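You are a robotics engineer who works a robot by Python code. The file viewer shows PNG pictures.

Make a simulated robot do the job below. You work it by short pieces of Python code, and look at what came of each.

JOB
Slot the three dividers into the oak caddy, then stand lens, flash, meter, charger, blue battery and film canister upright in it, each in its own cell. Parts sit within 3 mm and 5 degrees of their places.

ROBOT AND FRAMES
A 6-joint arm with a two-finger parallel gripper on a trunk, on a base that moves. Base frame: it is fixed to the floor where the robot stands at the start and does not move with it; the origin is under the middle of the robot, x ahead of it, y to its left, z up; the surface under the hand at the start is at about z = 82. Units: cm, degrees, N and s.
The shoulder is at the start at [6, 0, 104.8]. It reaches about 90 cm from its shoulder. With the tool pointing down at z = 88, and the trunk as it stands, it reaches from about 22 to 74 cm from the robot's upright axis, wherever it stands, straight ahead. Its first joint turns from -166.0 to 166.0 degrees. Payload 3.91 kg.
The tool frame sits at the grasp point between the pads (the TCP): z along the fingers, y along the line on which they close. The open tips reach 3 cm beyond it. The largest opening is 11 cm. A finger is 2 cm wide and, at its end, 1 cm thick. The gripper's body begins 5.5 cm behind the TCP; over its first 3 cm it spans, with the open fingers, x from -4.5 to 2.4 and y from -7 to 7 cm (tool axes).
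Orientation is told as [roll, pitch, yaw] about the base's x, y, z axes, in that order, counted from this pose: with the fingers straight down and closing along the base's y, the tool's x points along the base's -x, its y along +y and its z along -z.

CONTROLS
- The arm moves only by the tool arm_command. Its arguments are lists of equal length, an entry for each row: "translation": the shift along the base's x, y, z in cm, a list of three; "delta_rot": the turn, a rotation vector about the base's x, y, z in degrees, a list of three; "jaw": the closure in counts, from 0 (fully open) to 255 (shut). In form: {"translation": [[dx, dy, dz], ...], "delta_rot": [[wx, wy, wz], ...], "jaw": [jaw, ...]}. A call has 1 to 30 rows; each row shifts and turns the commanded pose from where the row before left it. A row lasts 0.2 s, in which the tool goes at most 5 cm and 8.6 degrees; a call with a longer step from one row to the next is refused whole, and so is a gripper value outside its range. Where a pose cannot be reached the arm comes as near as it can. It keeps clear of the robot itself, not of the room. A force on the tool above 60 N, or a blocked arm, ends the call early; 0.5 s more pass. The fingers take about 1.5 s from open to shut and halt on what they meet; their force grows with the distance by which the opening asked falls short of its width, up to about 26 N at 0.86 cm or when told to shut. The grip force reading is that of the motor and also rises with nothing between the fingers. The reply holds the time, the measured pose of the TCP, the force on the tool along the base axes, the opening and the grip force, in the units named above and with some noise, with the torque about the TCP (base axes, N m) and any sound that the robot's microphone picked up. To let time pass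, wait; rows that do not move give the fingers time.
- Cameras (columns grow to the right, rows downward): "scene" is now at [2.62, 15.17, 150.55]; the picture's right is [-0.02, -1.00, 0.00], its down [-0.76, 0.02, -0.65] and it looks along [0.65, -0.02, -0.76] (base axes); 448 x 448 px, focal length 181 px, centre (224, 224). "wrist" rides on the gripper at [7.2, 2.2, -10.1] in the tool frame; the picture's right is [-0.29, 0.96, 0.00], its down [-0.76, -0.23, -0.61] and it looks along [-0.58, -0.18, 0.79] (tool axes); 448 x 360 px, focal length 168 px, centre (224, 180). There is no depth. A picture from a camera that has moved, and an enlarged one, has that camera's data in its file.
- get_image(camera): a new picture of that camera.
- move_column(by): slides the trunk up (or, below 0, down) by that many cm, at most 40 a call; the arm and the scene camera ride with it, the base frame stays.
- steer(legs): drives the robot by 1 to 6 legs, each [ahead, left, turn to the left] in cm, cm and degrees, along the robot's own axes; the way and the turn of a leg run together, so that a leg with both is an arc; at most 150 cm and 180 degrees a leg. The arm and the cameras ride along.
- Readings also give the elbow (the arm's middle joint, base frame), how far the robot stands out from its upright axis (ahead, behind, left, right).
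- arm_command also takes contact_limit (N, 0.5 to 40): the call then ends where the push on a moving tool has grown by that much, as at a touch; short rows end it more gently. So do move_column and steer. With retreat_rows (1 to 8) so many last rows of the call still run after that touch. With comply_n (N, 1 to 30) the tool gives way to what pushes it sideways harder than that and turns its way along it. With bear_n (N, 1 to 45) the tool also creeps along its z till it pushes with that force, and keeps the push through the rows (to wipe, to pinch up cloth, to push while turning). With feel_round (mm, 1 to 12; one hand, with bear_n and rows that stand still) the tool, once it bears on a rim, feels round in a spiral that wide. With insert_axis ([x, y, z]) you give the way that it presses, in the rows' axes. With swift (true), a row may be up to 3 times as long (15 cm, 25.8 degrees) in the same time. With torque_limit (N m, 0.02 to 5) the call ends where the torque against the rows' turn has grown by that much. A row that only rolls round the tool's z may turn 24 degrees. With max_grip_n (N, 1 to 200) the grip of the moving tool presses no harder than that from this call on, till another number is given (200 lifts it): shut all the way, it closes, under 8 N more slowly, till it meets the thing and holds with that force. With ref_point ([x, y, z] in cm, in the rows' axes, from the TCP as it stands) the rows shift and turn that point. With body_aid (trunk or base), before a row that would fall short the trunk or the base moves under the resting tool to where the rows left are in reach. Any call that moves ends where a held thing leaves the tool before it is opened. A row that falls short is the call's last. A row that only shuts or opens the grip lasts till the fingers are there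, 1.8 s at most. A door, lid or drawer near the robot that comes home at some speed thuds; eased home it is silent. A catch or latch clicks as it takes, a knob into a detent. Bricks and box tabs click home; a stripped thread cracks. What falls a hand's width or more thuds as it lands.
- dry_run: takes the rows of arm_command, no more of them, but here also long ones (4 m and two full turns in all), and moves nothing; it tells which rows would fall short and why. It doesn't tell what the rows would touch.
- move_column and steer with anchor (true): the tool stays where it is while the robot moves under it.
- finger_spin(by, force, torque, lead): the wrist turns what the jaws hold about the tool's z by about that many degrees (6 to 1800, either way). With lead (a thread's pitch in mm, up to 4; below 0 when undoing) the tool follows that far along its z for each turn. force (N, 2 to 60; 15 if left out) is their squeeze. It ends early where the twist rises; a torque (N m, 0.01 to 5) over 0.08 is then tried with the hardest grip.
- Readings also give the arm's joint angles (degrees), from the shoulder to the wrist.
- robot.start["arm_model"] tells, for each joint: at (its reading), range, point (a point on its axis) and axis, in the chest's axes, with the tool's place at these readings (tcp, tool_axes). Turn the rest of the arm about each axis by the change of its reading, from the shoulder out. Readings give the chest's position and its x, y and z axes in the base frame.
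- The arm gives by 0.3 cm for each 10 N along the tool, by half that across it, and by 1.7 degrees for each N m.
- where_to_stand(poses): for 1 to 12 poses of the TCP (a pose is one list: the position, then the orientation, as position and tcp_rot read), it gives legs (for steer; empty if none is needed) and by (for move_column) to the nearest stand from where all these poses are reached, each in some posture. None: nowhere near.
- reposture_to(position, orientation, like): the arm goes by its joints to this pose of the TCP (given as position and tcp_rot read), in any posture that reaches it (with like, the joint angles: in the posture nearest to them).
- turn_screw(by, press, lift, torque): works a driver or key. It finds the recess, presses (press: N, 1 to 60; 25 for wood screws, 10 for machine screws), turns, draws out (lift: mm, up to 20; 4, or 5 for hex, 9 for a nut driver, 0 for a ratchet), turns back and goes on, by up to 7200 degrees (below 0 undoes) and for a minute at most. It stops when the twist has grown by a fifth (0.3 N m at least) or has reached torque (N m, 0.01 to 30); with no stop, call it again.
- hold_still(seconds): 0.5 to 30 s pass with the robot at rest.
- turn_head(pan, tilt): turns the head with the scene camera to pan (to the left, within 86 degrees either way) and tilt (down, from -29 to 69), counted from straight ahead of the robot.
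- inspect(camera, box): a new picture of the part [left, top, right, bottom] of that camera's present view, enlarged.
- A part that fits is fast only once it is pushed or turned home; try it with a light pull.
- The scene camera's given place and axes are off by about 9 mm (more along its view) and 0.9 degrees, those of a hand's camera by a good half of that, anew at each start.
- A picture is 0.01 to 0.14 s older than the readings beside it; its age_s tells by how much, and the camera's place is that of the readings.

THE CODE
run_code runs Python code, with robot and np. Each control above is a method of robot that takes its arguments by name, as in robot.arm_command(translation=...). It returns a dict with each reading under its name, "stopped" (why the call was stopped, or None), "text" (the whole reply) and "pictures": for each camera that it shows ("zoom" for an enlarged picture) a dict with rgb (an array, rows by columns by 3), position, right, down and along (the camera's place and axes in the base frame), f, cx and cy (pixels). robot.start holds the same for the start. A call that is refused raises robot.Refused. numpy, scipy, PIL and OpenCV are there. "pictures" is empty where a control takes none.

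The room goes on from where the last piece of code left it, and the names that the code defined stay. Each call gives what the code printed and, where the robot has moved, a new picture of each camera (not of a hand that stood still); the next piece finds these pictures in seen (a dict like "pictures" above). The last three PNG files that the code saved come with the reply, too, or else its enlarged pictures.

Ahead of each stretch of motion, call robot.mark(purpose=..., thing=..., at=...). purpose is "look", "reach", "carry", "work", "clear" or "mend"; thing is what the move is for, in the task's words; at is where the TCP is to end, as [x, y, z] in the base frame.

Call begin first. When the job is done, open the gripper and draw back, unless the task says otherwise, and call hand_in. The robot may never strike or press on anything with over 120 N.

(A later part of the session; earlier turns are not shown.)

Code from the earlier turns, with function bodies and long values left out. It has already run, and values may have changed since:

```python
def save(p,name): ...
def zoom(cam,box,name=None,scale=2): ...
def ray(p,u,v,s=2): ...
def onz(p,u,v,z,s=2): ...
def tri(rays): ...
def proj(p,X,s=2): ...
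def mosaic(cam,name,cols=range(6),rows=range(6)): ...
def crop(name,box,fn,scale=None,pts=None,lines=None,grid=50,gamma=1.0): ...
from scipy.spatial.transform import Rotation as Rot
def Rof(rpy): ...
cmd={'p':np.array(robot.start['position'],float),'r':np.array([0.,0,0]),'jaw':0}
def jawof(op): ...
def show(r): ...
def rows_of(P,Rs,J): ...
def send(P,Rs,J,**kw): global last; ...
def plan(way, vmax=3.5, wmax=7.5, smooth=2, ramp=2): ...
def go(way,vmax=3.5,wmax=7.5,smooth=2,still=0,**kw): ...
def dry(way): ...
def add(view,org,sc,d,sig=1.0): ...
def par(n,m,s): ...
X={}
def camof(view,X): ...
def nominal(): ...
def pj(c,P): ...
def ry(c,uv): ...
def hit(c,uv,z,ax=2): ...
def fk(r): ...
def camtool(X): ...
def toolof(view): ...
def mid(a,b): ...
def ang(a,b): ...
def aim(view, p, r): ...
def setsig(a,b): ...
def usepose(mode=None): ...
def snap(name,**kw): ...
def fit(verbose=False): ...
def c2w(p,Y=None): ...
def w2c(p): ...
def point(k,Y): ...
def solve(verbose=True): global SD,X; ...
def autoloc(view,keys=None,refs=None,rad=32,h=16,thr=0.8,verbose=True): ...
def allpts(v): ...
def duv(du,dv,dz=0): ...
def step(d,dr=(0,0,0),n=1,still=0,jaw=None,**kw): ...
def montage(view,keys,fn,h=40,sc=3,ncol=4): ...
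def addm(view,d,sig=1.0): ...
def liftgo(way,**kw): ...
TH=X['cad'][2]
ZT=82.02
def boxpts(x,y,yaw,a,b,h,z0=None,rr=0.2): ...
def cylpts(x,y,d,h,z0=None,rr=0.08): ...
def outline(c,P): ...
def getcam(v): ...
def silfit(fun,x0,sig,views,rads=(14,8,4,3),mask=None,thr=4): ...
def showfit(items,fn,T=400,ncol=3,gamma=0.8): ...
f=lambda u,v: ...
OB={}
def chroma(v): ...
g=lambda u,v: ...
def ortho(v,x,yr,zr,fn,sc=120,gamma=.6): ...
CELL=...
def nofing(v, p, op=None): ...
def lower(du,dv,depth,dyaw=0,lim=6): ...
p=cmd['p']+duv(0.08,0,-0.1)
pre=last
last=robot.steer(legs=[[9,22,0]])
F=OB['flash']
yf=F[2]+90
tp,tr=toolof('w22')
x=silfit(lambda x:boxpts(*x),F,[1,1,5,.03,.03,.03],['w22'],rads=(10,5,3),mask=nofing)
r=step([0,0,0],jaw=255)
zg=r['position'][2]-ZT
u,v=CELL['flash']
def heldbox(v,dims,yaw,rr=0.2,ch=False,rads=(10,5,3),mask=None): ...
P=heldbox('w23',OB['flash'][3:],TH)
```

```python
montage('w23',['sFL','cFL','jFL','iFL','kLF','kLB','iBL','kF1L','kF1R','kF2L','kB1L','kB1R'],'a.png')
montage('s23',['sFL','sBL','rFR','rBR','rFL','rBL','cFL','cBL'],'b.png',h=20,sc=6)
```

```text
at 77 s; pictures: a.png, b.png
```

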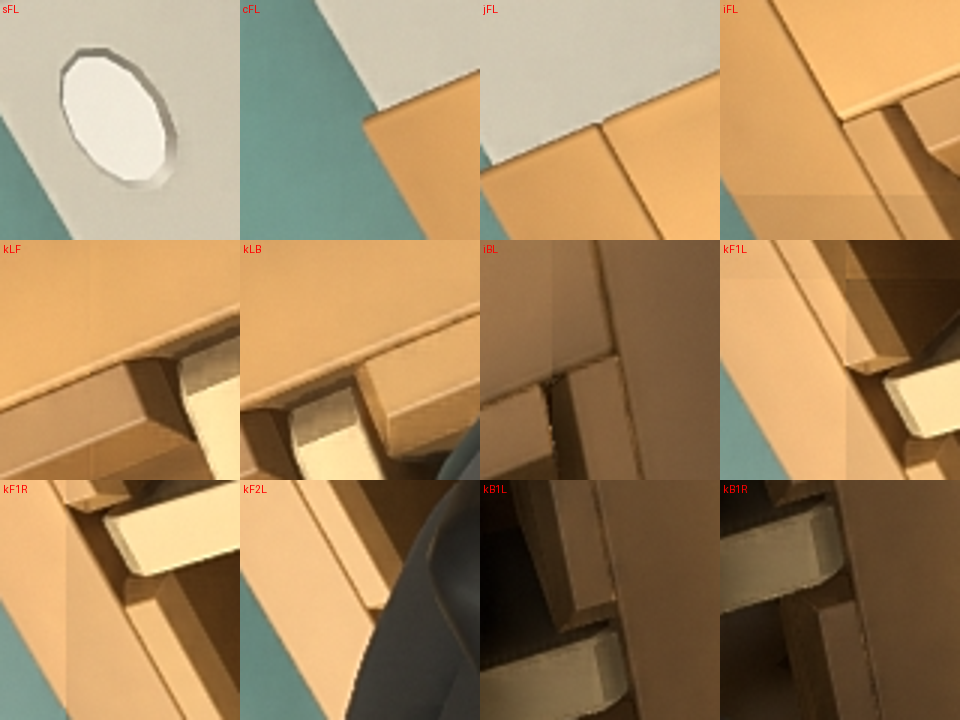

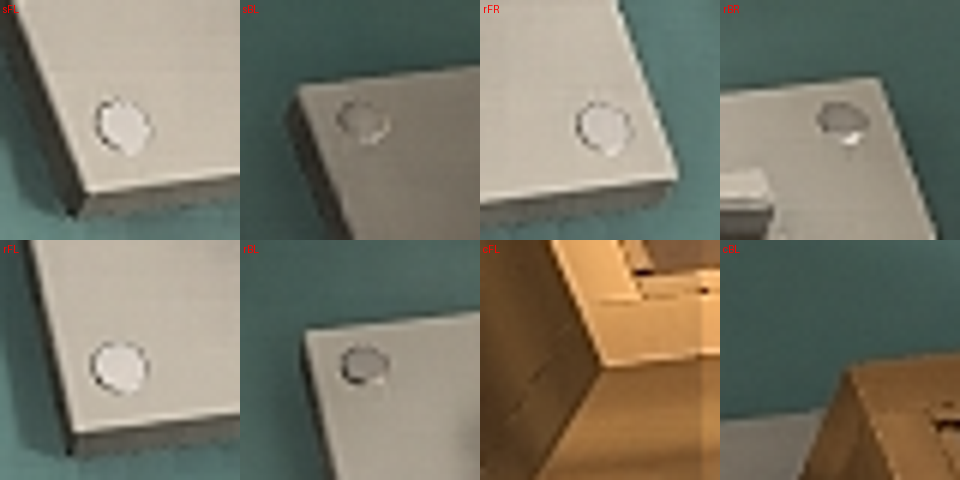

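```python
addm('w23',dict(sFL=(114,118),cFL=(362,119),jFL=(600,124),iFL=(841,122),kLF=(124,362),kLB=(364,360),iBL=(613,355),kF1L=(843,364),kF1R=(124,607),kF2L=(367,607),kB1L=(614,597),kB1R=(855,599)))
addm('s23',dict(sFL=(124,125),sBL=(365,121),rFR=(605,126),rBR=(843,120),rFL=(120,367),rBL=(365,364),cFL=(603,368),cBL=(848,368)),0.6)
X['v_w23']=np.zeros(6);fit();print(X['wrist'],X['scene'],X['zs'],X['zd'],X['zc'],X['cad'],X['cdim'],X['cfl'],X['v_w23'],X['v_s23'])
TH=X['cad'][2];tp,tr=toolof('w23');print(w2c(tp),tr,w2c(cmd['p']))
P=heldbox('w23',OB['flash'][3:],TH)
crop('s23',[1640,1250,2080,1650],'b.png',2.4,pts=allpts('s23'),lines=outline(camof('s23',X),P))
```

```text
cost 53.673514335361645 {('w0', 'd2R'): [2.2, -0.3], ('w0', 'f_mp'): [0.4, -1.9]}
[ 0.46  0.26 -0.24 -0.34  0.24 -0.34 -0.  ] [ 0.39 -0.21 -0.59 -0.38 -0.89 -0.6  -0.  ] [82.69] [86.4] [87.24] [53.52  0.78  7.06] [ 6.29  8.89  5.54  8.15 -0.99  1.2  -4.    0.35] [ 5.23  0.25 83.45] [-0.04  0.07  0.02  0.02 -0.01  0.13] [ 0.01  0.01 -0.    0.01 -0.01  0.02]
[ 2.05 -1.34 95.79] [ -0.36   0.17 -82.61] [ 2.26 -1.48 95.74]
[55.75, -0.42, 7.55, 88.02] n [83] med 0.24
held [ 2.07 -1.47 88.02] 0.48564945891492783 rel [ 0.02 -0.13 -7.77]
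at 77 s; pictures: b.png
```

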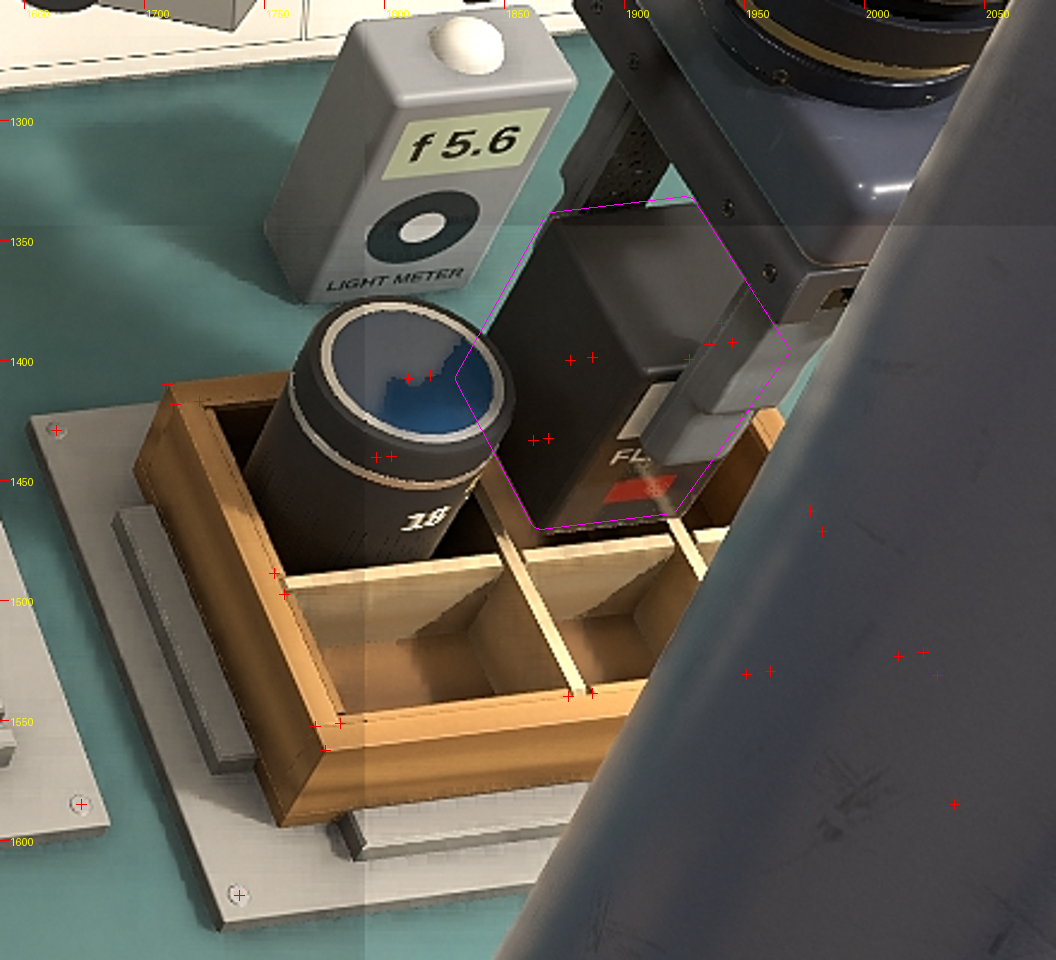

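```python
def lower(du,dv,depth,dyaw=0,lim=7,drift=(0,0)):
    p0=cmd['p']+duv(du,dv,0);r0=cmd['r']+[0,0,dyaw]
    ds=[0.2,0.55]+list(np.linspace(1.0,depth-0.55,max(2,int(np.ceil((depth-1.55)/0.5))+1)))+[depth-0.22,depth]
    P=[p0+[0,0,-d]+duv(*drift)*np.clip((d-1.2)/(depth-1.75),0,1) for d in ds]
    r=send(P,[r0]*len(P),[cmd['jaw']]*len(P),contact_limit=lim);cmd['r']=r0;return r
r=lower(0.2,0.06,4.5,dyaw=-0.35,drift=(0.2,0))
snap('w24');M=autoloc('w24',refs=['w23'])
P=heldbox('w24',OB['flash'][3:],TH,rads=(5,3))
crop('w24',[300,0,2000,1300],'a.png',0.7,grid=100,pts=allpts('w24'),lines=outline(camof('w24',X),P))
OB['meter']=silfit(lambda x:boxpts(*x,rr=.3),OB['meter'],[1,1,10,1,1,1],[chroma(v) for v in ['w4','w23','w21','s17']],rads=(5,3))
```

```text
{'time': 78.7, 'stopped': "stopped in row 5: the force on the tool changed by as much as was asked; the commanded pose now lies on the row's line, as far along as the tool got", 'position': [55.91, -0.4, 94.9], 'tcp_rot': [-0.3, 0.2, -83.2], 'force': [0.3, 0.7, -1.4], 'ft_torque': [0.03, 0.0, 0.02], 'opening': 5.66, 'grip_force': 25.7, 'joint angles': [29.1, 37.3, 0.0, 84.0, 0.0, 59.1, 54.0]}
  > joints allow a turn about the tool's z of: [110.0, -220.0]
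  > stopped in row 5: the force on the tool changed by as much as was asked; the commanded pose now lies on the row's line, as far along as the tool got
w24 corr [0.01 0.05 0.05 0.03 0.05 0.1 ] {'sFL': (0.97, [-0.3, 0.6]), 'jFL': (0.98, [-0.2, -0.0]), 'iFL': (0.95, [-0.2, 0.3]), 'kLF': (0.99, [0.2, -0.1]), 'kLB': (0.98, [-0.3, 0.1]), 'iBL': (0.92, [0.2, -0.1]), 'kF1L': (0.98, [0.1, -0.0]), 'kF1R': (0.98, [0.4, 0.3]), 'kF2L': (0.89, [-0.7, -0.8]), 'kB1L': (0.92, [0.3, -0.2]), 'kB1R': (0.96, [0.4, -0.1])}
tool [55.89 -0.3  95.06] [ -0.33   0.19 -83.11] in caddy [ 2.22 -1.36 95.06] -90.17749427653852
[55.92, -0.44, 6.76, 87.23] n [45] med 0.39
held [ 2.23 -1.51 87.23] -0.305696987633155 rel [ 0.01 -0.14 -7.83]
[67.92, 0.3, 7.09, 3.65, 6.12, 10.13] n [127, 134, 103, 57] med 0.66
at 79 s; pictures: scene, wrist, a.png
```

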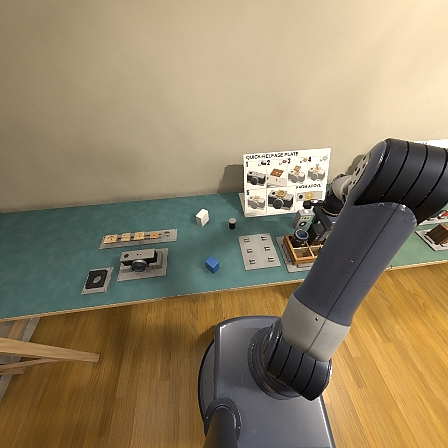

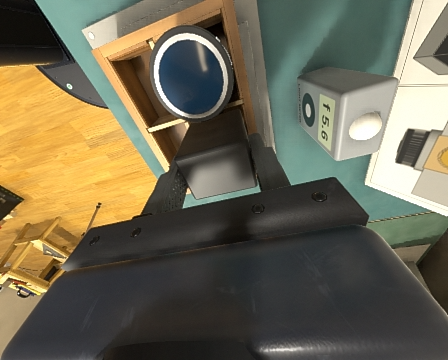

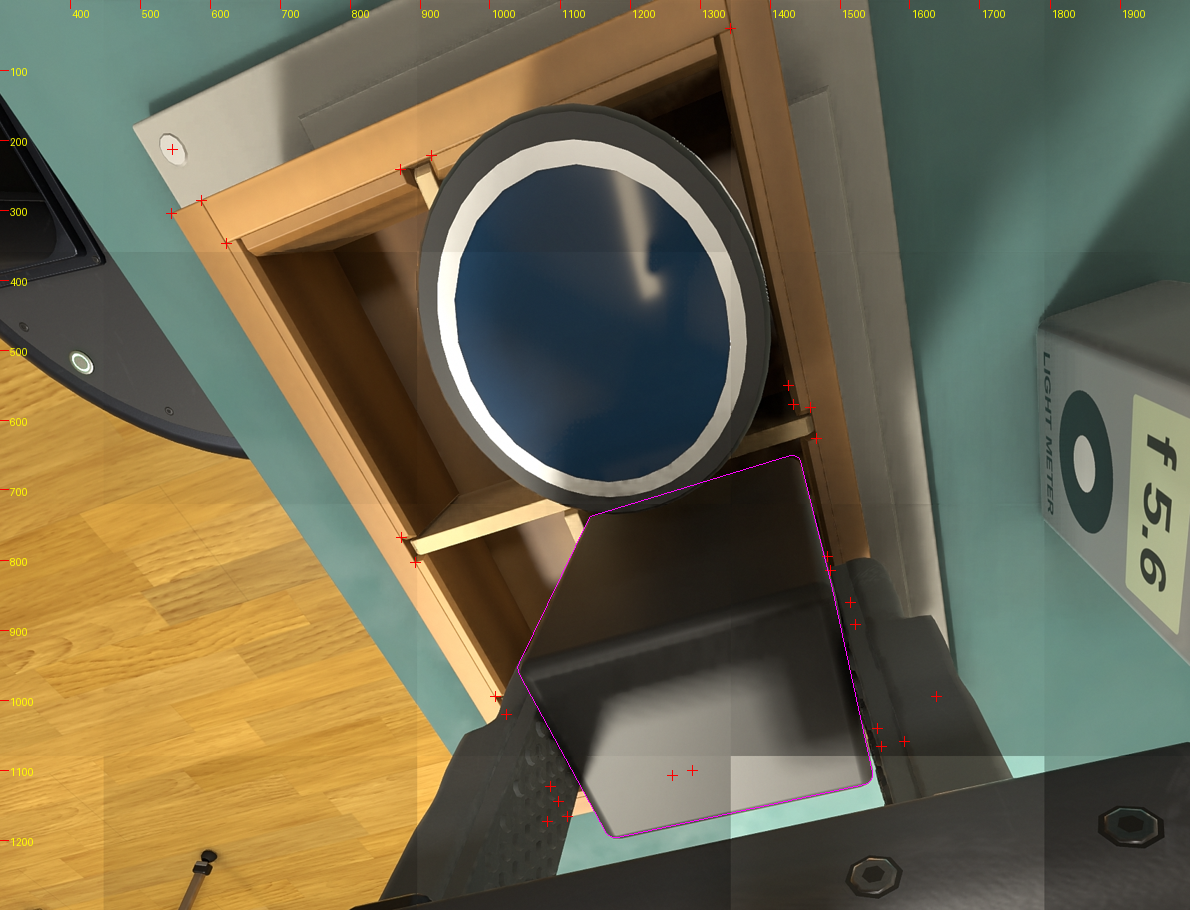

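```python
mosaic('scene','s24',cols=range(3,5),rows=range(2,4));X['v_s24']=X['v_s23']
def box6(x,dims,rr=0.2):
    P=boxpts(0,0,0,*dims,z0=0,rr=rr)@Rot.from_euler('xyz',x[3:6],degrees=True).as_matrix().T+x[:3]
    return c2w(P)
x=silfit(lambda x:box6(x,x[6:9]),[2.23,-1.51,87.2,0,0,-.3,5.61,4.38,7.79],[.3,.3,.1,1,1,1,.03,.05,.05],['w24','s24'],rads=(3,2,2),mask=lambda v,p:nofing(v,p) if v[0]=='w' else (p[1]>1440 or p[1]<1385) and p[0]<1935)
P=box6(x,x[6:9])
def cellrim(u0,u1,v0,v1,z=87.17):
    Q=c2w([[u0,v0,z],[u1,v0,z],[u1,v1,z],[u0,v1,z]]);return Q
c=camof('s24',X);Q=pj(c,cellrim(-.79,5.24,-3.8,1.0))
crop('s24',[1820,1420,1960,1510],'a.png',8,gamma=.7)
crop('s24',[1820,1420,1960,1510],'b.png',8,lines=outline(c,P)+[(Q[i],Q[(i+1)%4],(0,255,255)) for i in range(4)],gamma=.7)
c=camof('w24',X);Q=pj(c,cellrim(-.79,5.24,-3.8,1.0))
crop('w24',[980,580,1600,1240],'c.png',1.7,lines=outline(c,P)+[(Q[i],Q[(i+1)%4],(0,255,255)) for i in range(4)],gamma=.55)
```

```text
[2.15, -1.62, 86.94, 0.64, 0.28, -0.27, 5.74, 4.44, 7.87] n [78, 36] med 0.27
at 79 s; pictures: a.png, b.png, c.png
```

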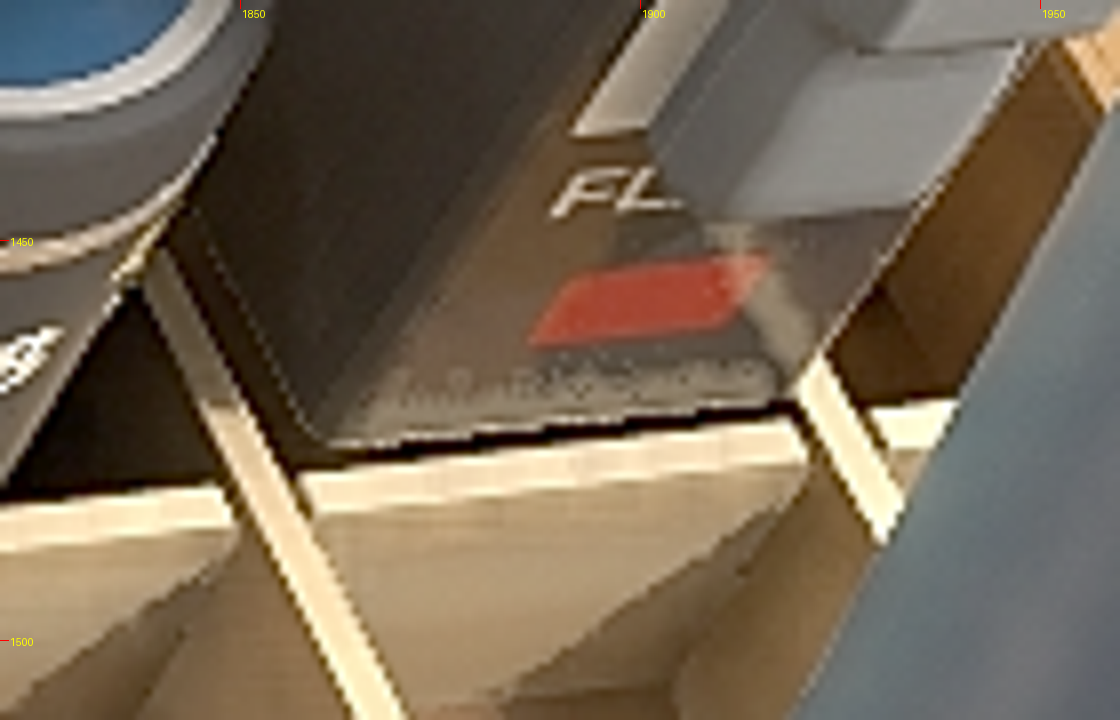

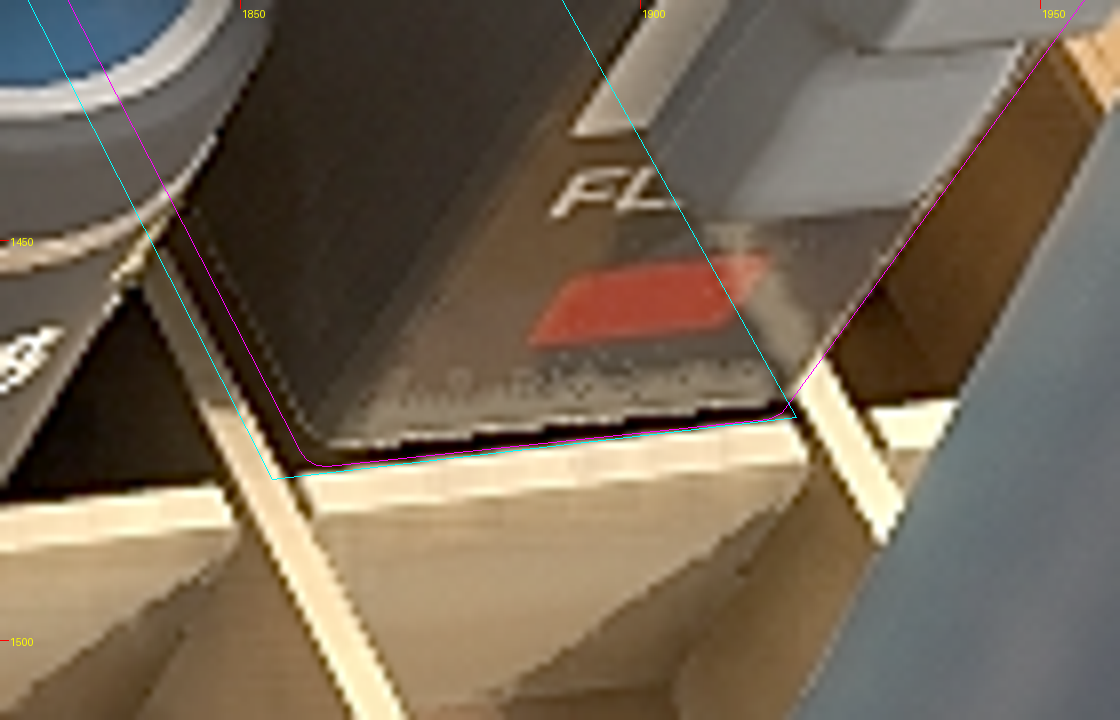

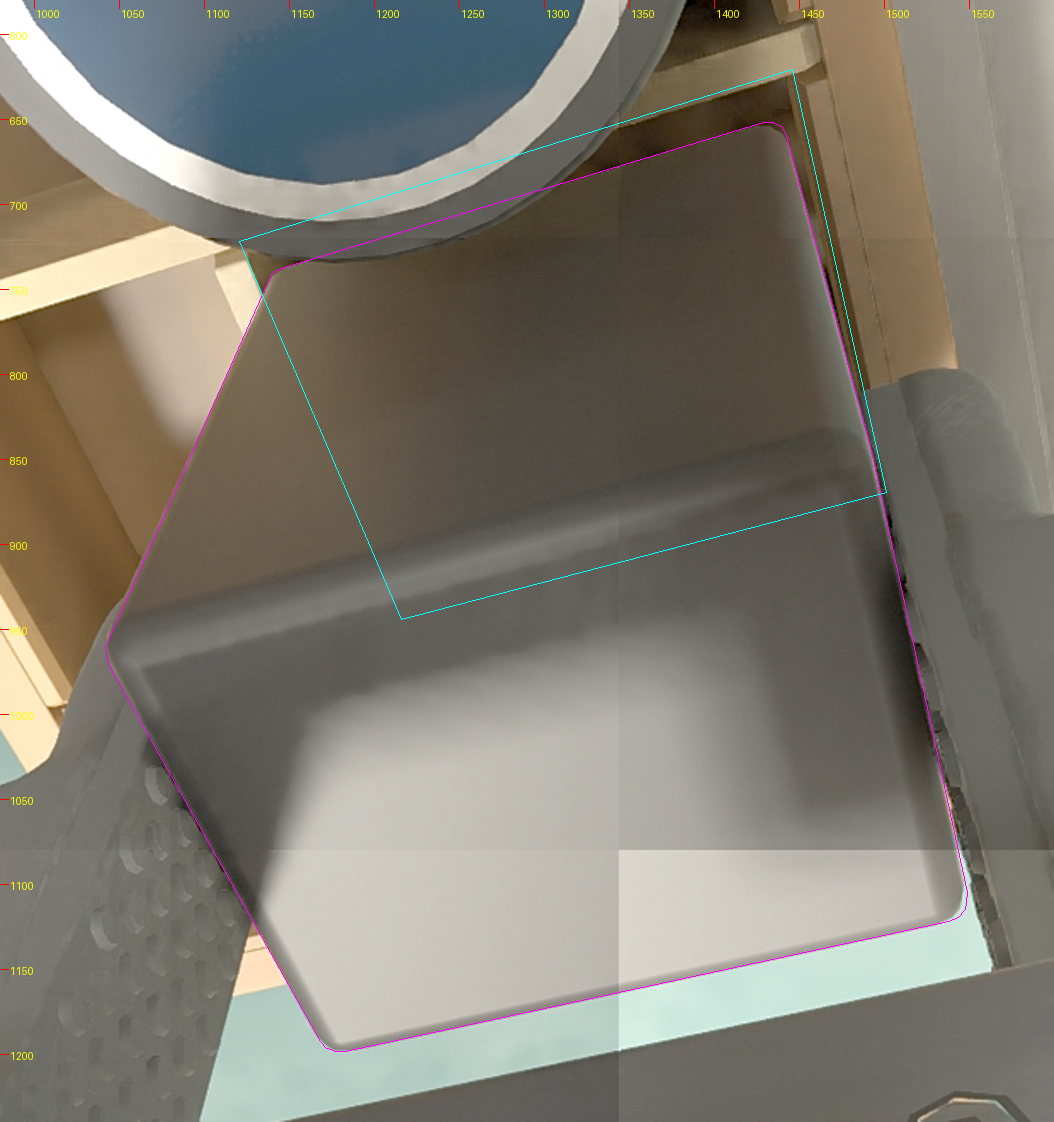

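```python
cmd['p']=c2w([2.46,-1.42,94.9])
p0=cmd['p']+duv(0,0.18,0.05);r0=cmd['r'].copy();depth=3.7
ds=[0,0.1,0.4,0.8,1.3,1.8,2.3,2.8,3.2,3.5,3.7]
P=[p0+[0,0,-d]+duv(0.2,0)*np.clip((d-.8)/2.2,0,1) for d in ds]
r=send(P,[r0]*len(P),[255]*len(P),contact_limit=7);cmd['r']=r0
snap('w25');M=autoloc('w25',refs=['w23'])
P=heldbox('w25',OB['flash'][3:],TH,rads=(5,3))
crop('w25',[200,0,1900,1300],'a.png',0.7,grid=100,pts=allpts('w25'),lines=outline(camof('w25',X),P))
mosaic('scene','s25',cols=range(3,5),rows=range(2,4));X['v_s25']=X['v_s23']
crop('s25',[1640,1250,2080,1650],'b.png',2.4)
```

```text
{'time': 81.4, 'stopped': None, 'position': [56.07, -0.08, 91.38], 'tcp_rot': [-0.4, 0.1, -83.0], 'force': [-2.0, -1.9, -1.4], 'ft_torque': [-0.12, 0.07, 0.06], 'opening': 5.66, 'grip_force': 25.9, 'joint angles': [28.5, 40.8, 0.0, 85.6, -0.2, 54.0, 54.7]}
  > joints allow a turn about the tool's z of: [110.0, -220.0]
w25 corr [ 0.01  0.06  0.1   0.02  0.02 -0.01] {'sFL': (0.97, [-0.3, 0.4]), 'iFL': (0.96, [-0.0, -0.7]), 'kLF': (0.99, [-0.3, -0.5]), 'kF1L': (0.97, [0.5, -0.5]), 'kF1R': (0.91, [1.7, 1.6]), 'kB1R': (0.88, [-0.4, 2.1])}
tool [56.03  0.06 91.48] [ -0.42   0.1  -83.04] in caddy [ 2.4  -1.02 91.48] -90.10619667736616
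[56.06, 0.09, 7.28, 83.77] n [52] med 0.39
held [ 2.43 -1.   83.77] 0.21758850508511873 rel [ 0.03  0.02 -7.71]
at 81 s; pictures: scene, wrist, a.png, b.png
```

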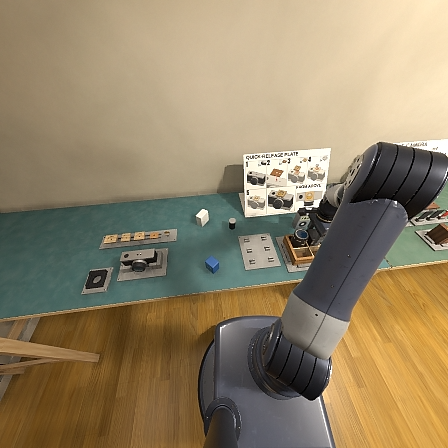

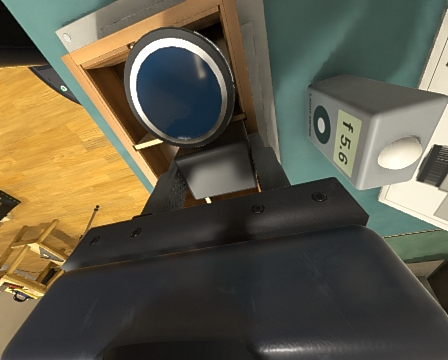

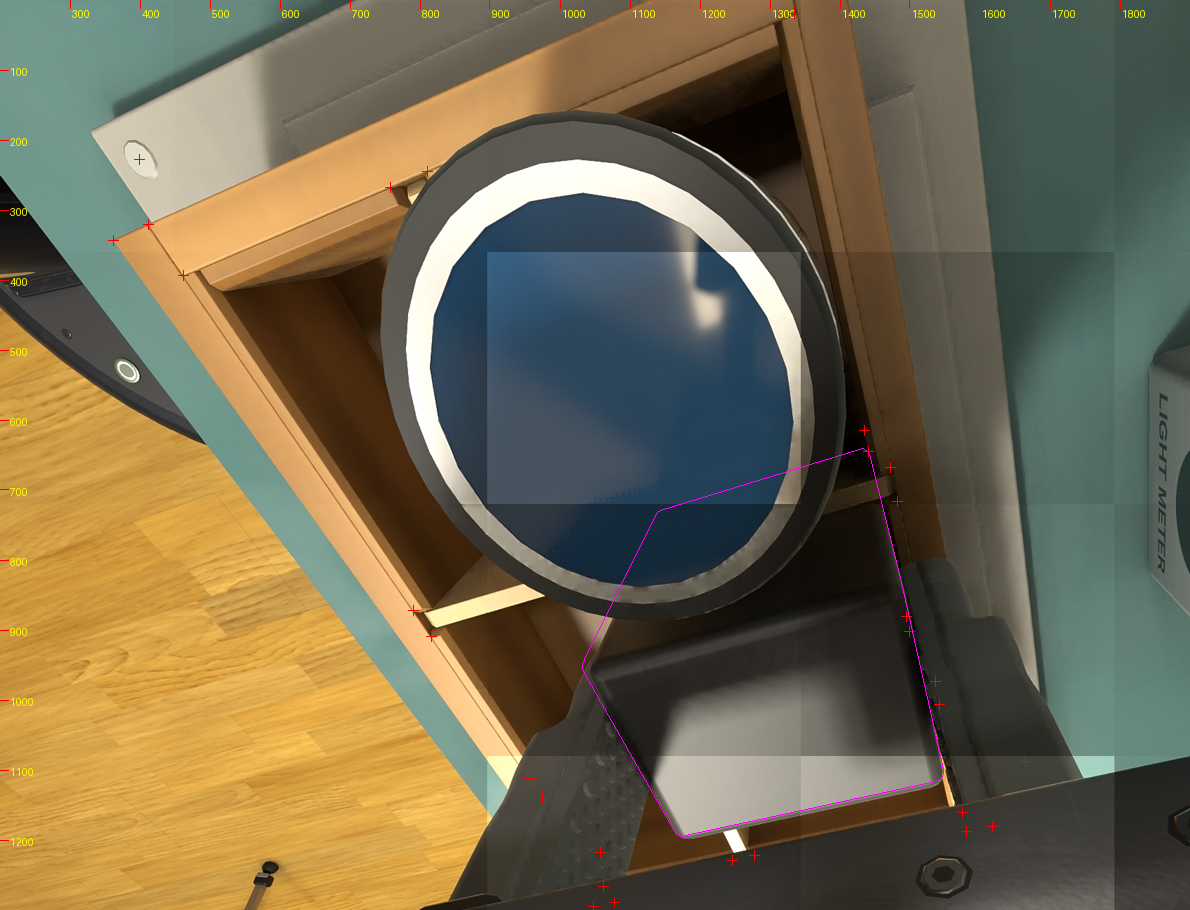

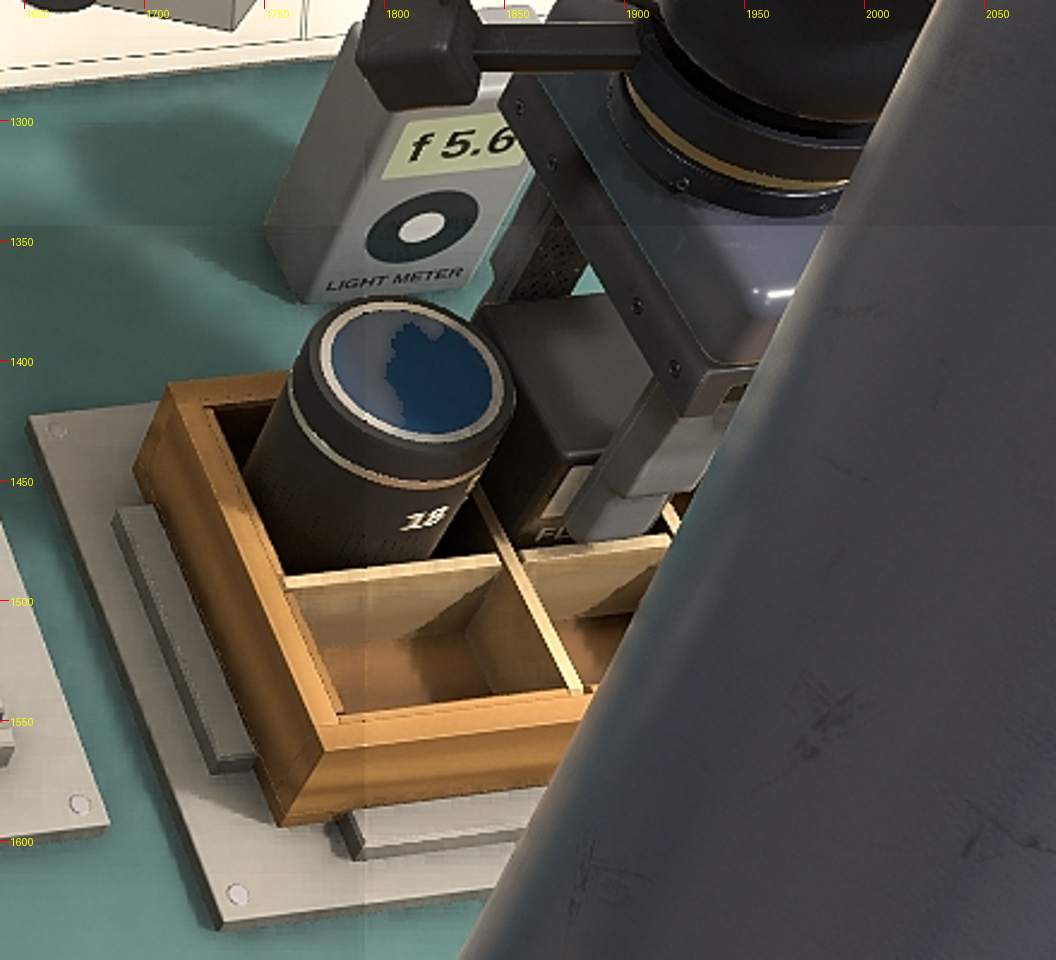

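```python
r=step(duv(0.0,-0.2,-0.15),contact_limit=7);cmd['r']=r0
Mt=OB['meter'];ym=Mt[2]
robot.mark(purpose='clear',thing='flash',at=(cmd['p']+[0,0,6]).tolist())
step([0,0,0],jaw=jawof(8.4))
dry([([Mt[0],Mt[1],98],ym),([Mt[0],Mt[1],91.3],ym),([Mt[0],Mt[1],104],ym),(c2w([-3.2,4.6,104]),ym),(c2w([-3.2,4.6,93]),ym)])
robot.mark(purpose='reach',thing='meter',at=[Mt[0],Mt[1],91.3])
go([(np.r_[cmd['p'][:2],98.3],cmd['r'].copy(),None),([Mt[0],Mt[1],98.5],ym,None),([Mt[0],Mt[1],96.5],ym,None)],vmax=3,wmax=8.2)
snap('w26');M=autoloc('w26',refs=['w23','w10','w4']);tp,tr=toolof('w26')
x=silfit(lambda x:boxpts(*x,rr=.3),Mt,[1,1,5,.03,.03,.03],[chroma('w26')],rads=(10,5,3),mask=nofing)
crop('w26',[500,0,2200,1300],'a.png',0.7,grid=100,pts=allpts('w26'),lines=outline(camof('w26',X),boxpts(*x,rr=.3)))
print(aim('w26',[x[0],x[1],91.3],x[2]),cmd)
```

```text
{'time': 81.9, 'stopped': None, 'position': [56.09, -0.25, 91.23], 'tcp_rot': [-0.3, 0.3, -83.0], 'force': [-1.9, 1.2, 0.5], 'ft_torque': [0.03, 0.02, 0.06], 'opening': 5.66, 'grip_force': 26.2, 'joint angles': [28.8, 41.0, 0.0, 85.3, 0.0, 54.0, 54.2]}
  > joints allow a turn about the tool's z of: [110.0, -220.0]
{'time': 82.7, 'stopped': None, 'position': [56.1, -0.35, 91.33], 'tcp_rot': [0.1, 0.1, -83.0], 'force': [0.0, -0.1, -0.3], 'ft_torque': [0.01, -0.02, 0.04], 'opening': 8.38, 'grip_force': 0.1, 'joint angles': [28.9, 40.9, 0.0, 85.7, 0.3, 53.4, 54.0]}
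  > mean force: [-0.57, 0.26, 0.12]
  > joints allow a turn about the tool's z of: [110.0, -220.0]
every row is in reach
{'time': 86.5, 'stopped': None, 'position': [67.75, 0.34, 96.73], 'tcp_rot': [-0.1, 0.3, 7.4], 'force': [0.0, 0.7, 0.3], 'ft_torque': [-0.01, 0.05, 0.03], 'opening': 8.38, 'grip_force': 0.1, 'joint angles': [22.7, 50.0, 0.0, 58.1, -0.2, 71.9, -29.9]}
  > joints allow a turn about the tool's z of: [200.0, -140.0]
w26 corr [-0.01  0.01 -0.12  0.02  0.    0.04] {'iBR': (0.82, [0.6, 0.2]), 'kB2R': (0.89, [1.6, -0.5]), 'kB2L': (0.81, [-2.2, 0.3]), 'kB1R': (0.88, [0.0, -0.3]), 'kB1L': (0.84, [-0.6, 0.1])}
tool [67.65  0.42 96.58] [-0.1   0.25  7.35] in caddy [13.98 -2.1  96.58] 0.29148665340393265
[67.87, 0.34, 7.24, 3.65, 6.09, 10.13] n [109] med 0.2
(array([68.14,  0.22, 91.22]), array([ 0.1 , -0.25,  6.98])) {'p': array([67.92,  0.3 , 96.5 ]), 'r': array([0.  , 0.  , 7.09]), 'jaw': 60}
at 86 s; pictures: scene, wrist, a.png
```

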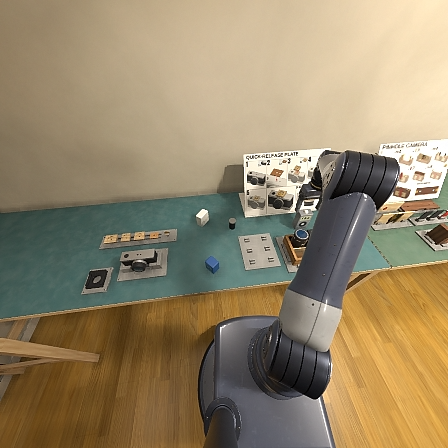

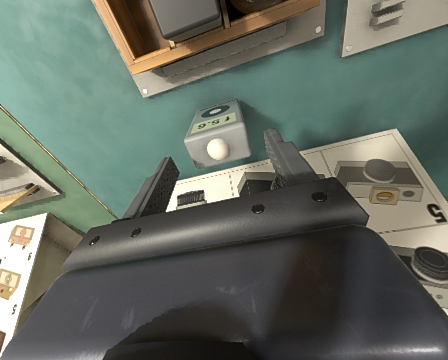

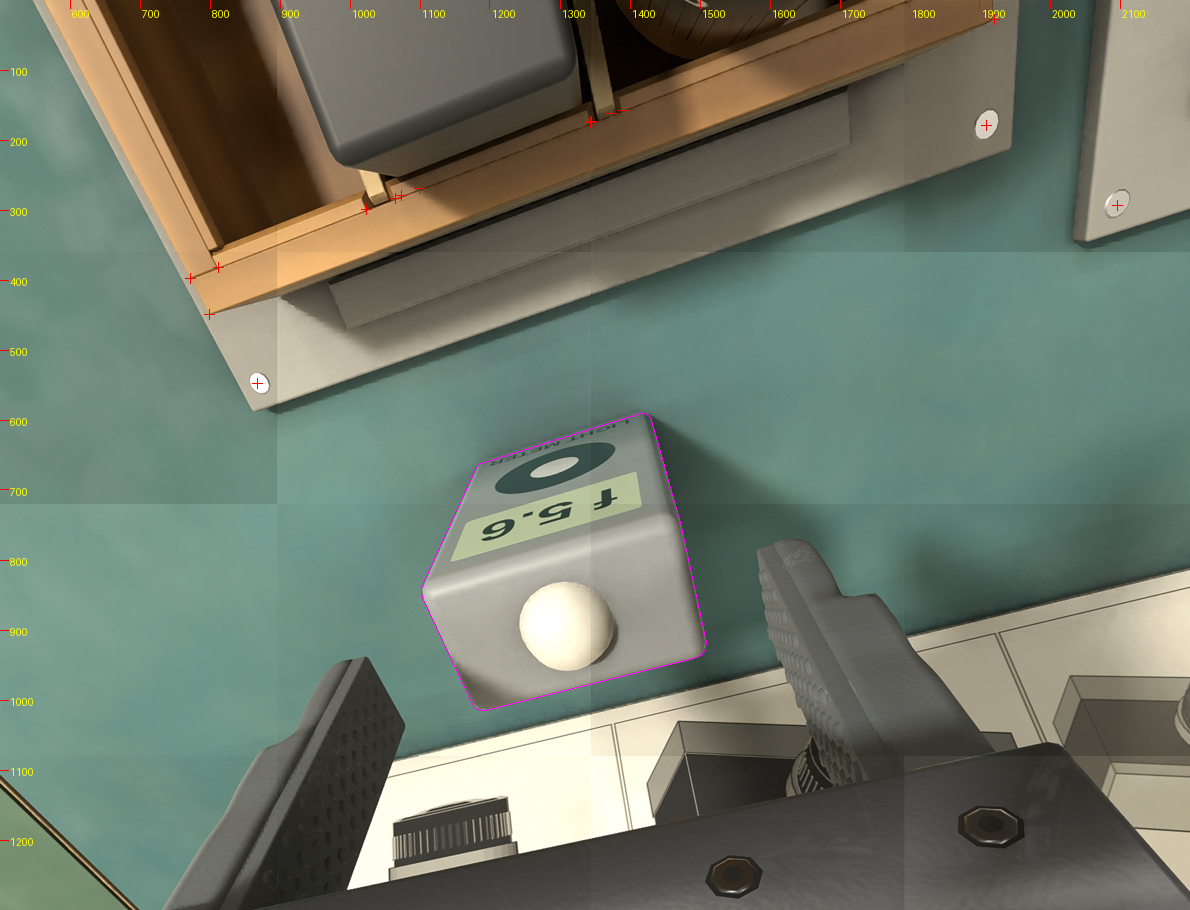

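```python
OB['meter']=x.copy()
go([([68.07,0.26,91.3],[0,-0.1,7.05],None)],vmax=2)
r=step([0,0,0],jaw=255)
assert 5.7<r['opening']<6.3
zg=r['position'][2]-ZT;print(zg);rg=np.array(r['tcp_rot'])
u,v=CELL['meter']
robot.mark(purpose='carry',thing='meter',at=c2w([u,v,83.45+zg]).tolist())
liftgo([(np.r_[cmd['p'][:2],101],cmd['r'].copy(),None),([64,1.3,104.2],TH,None),(c2w([u+.1,v-.1,104.2]),TH,None),(c2w([u+.1,v-.1,88.0+zg]),TH,None)],vmax=3.3)
snap('w27');M=autoloc('w27',refs=['w10','w4','w23'])
P=heldbox('w27',OB['meter'][3:],TH,rr=.3,ch=True)
crop('w27',[400,0,2100,1300],'a.png',0.7,grid=100,pts=allpts('w27'),lines=outline(camof('w27',X),P))
mosaic('scene','s27',cols=range(3,5),rows=range(2,4));X['v_s27']=X['v_s23']
crop('s27',[1640,1250,2080,1650],'b.png',2.4,pts=allpts('s27'),lines=outline(camof('s27',X),P))
```

```text
{'time': 87.8, 'stopped': None, 'position': [67.84, 0.12, 91.42], 'tcp_rot': [-0.1, 0.3, 7.3], 'force': [0.7, 0.1, 0.8], 'ft_torque': [-0.06, -0.04, 0.0], 'opening': 8.38, 'grip_force': 0.0, 'joint angles': [22.7, 54.2, 0.0, 60.0, -0.2, 65.8, -29.8]}
  > joints allow a turn about the tool's z of: [200.0, -140.0]
{'time': 89.0, 'stopped': None, 'position': [67.84, 0.15, 91.44], 'tcp_rot': [-0.1, 0.4, 7.3], 'force': [-0.3, 0.2, 0.2], 'ft_torque': [0.0, -0.02, -0.01], 'opening': 6.08, 'grip_force': 26.2, 'joint angles': [22.7, 54.2, 0.0, 59.9, -0.2, 66.0, -29.8]}
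  > mean force: [0.34, 0.19, -0.01]
  > joints allow a turn about the tool's z of: [200.0, -140.0]
9.420000000000002
{'time': 92.3, 'stopped': None, 'position': [49.35, 4.7, 97.59], 'tcp_rot': [-0.1, 0.4, 7.3], 'force': [-0.8, 0.1, -1.8], 'ft_torque': [-0.06, -0.01, 0.0], 'opening': 6.08, 'grip_force': 26.1, 'joint angles': [26.8, 24.4, 0.0, 99.1, -0.3, 56.7, -33.9]}
  > joints allow a turn about the tool's z of: [200.0, -130.0]
w27 corr [ 0.09  0.11  0.02 -0.05 -0.02  0.05] {'iFR': (0.95, [0.8, -0.1]), 'kRF': (0.95, [0.1, 0.9]), 'kF2R': (0.88, [4.3, -0.8]), 'kF1R': (0.9, [3.0, -0.2]), 'iFL': (0.94, [-0.9, 0.2]), 'jFL': (0.87, [0.3, -0.0]), 'sFR': (0.95, [-1.2, -2.0]), 'jFR': (0.81, [-5.1, 2.0]), 'kRB': (0.95, [0.1, 1.1]), 'sFL': (0.87, [-0.3, -0.2])}
tool [49.43  4.96 97.64] [-0.17  0.32  7.25] in caddy [-3.54  4.65 97.64] 0.18372084124817967
[49.37, 4.93, 7.31, 88.44] n [75] med 0.27
held [-3.61  4.63 88.44] 0.2419702703655071 rel [-0.07 -0.02 -9.2 ]
at 92 s; pictures: scene, wrist, a.png, b.png
```

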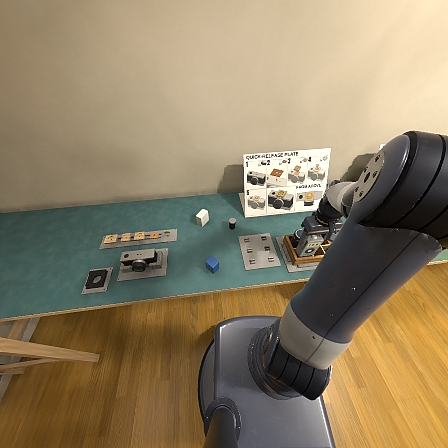

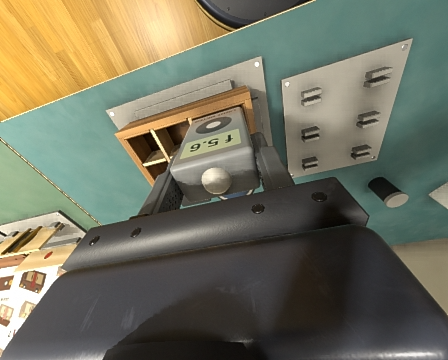

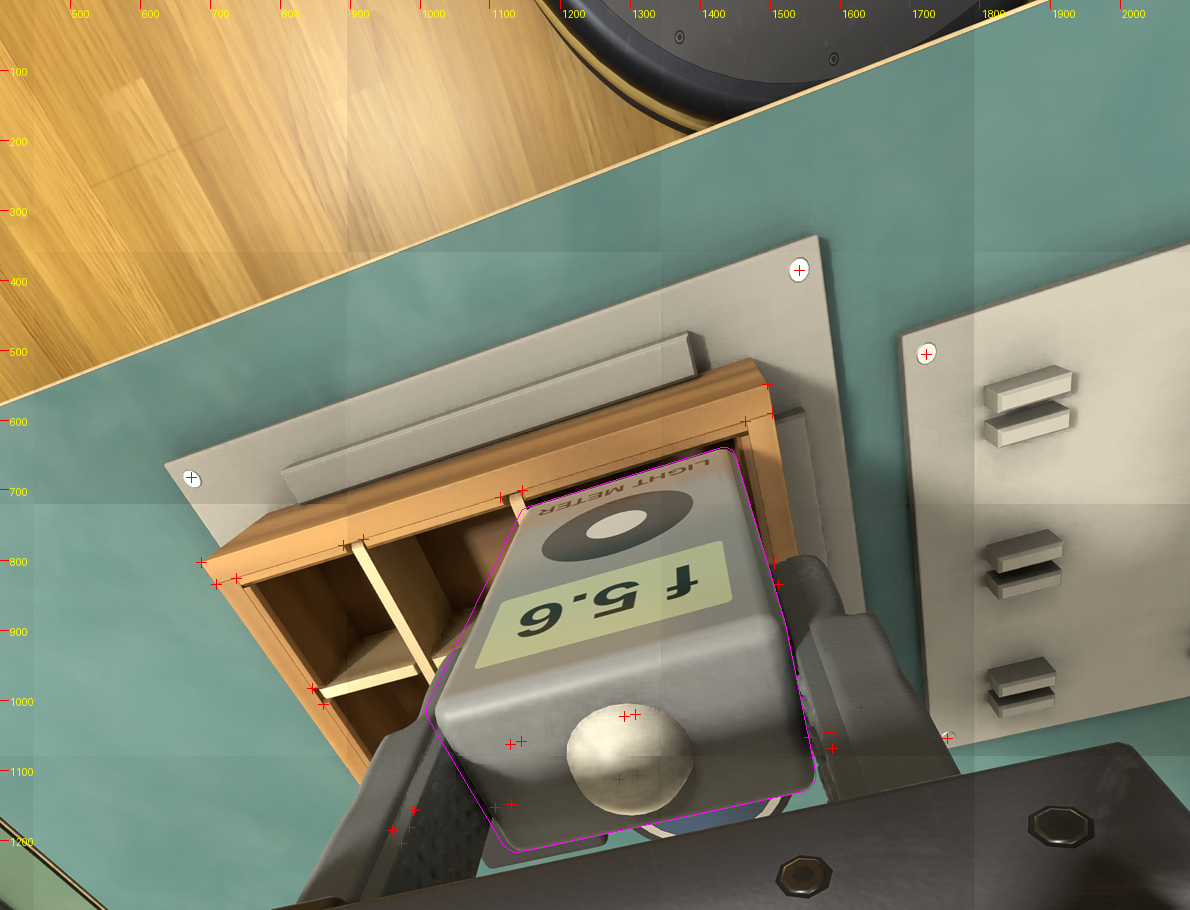

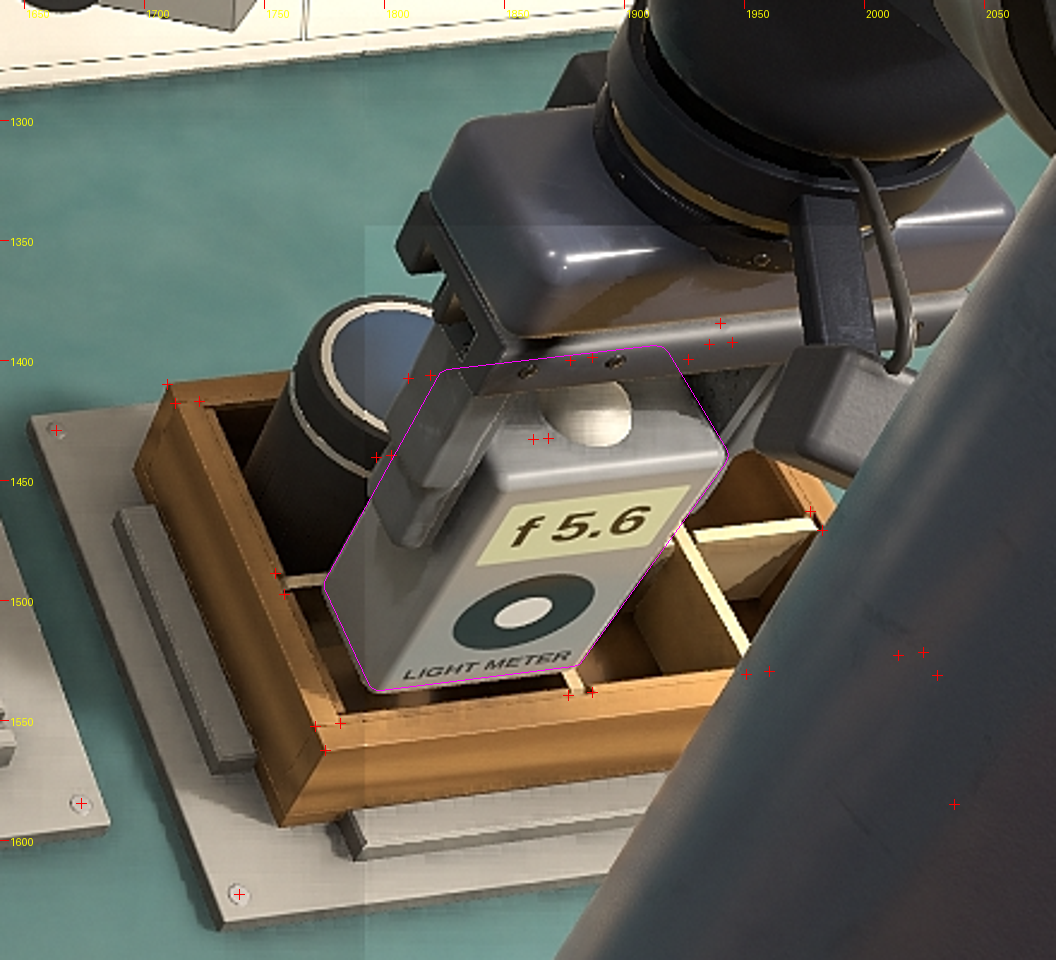

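```python
step(duv(0.3,0.0,-0.6),(0,0,-0.1),n=2)
snap('w28');M=autoloc('w28',refs=['w10','w4','w23'])
zg=9.36
P=heldbox('w28',OB['meter'][3:],TH,rr=.3,rads=(4,3,2))
crop('w28',[950,550,1650,1250],'a.png',1.5,grid=100,pts=allpts('w28'),lines=outline(camof('w28',X),P))
mosaic('scene','s28',cols=range(3,5),rows=range(3,4));X['v_s28']=X['v_s23']
crop('s28',[1740,1420,1960,1580],'b.png',5,pts=allpts('s28'),lines=outline(camof('s28',X),P))
```

```text
{'time': 93.0, 'stopped': None, 'position': [49.87, 4.79, 97.11], 'tcp_rot': [-0.1, 0.4, 7.3], 'force': [-0.2, 0.3, -1.8], 'ft_torque': [-0.01, 0.01, -0.03], 'opening': 6.08, 'grip_force': 26.6, 'joint angles': [26.4, 25.4, 0.0, 99.0, -0.3, 55.8, -33.5]}
  > joints allow a turn about the tool's z of: [200.0, -140.0]
w28 corr [ 0.04  0.17 -0.06 -0.02  0.    0.06] {'iFR': (0.91, [1.1, -0.5]), 'kRF': (0.94, [0.5, 1.0]), 'kF2R': (0.89, [4.5, -1.0]), 'kF1R': (0.92, [3.3, -0.6]), 'iFL': (0.93, [-0.7, 0.1]), 'jFL': (0.88, [0.1, -0.1]), 'sFR': (0.94, [-0.9, -1.9]), 'jFR': (0.82, [-5.0, 1.7]), 'kRB': (0.94, [0.3, 0.9]), 'sFL': (0.84, [-0.9, 0.3])}
tool [49.79  5.06 97.05] [-0.13  0.33  7.26] in caddy [-3.17  4.71 97.05] 0.1973139297993578
[49.8, 5.07, 8.22, 87.73] n [70] med 0.47
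held [-3.16  4.72 87.73] 1.1586636750542407 rel [ 0.01  0.01 -9.32]
at 93 s; pictures: scene, wrist, a.png, b.png
```

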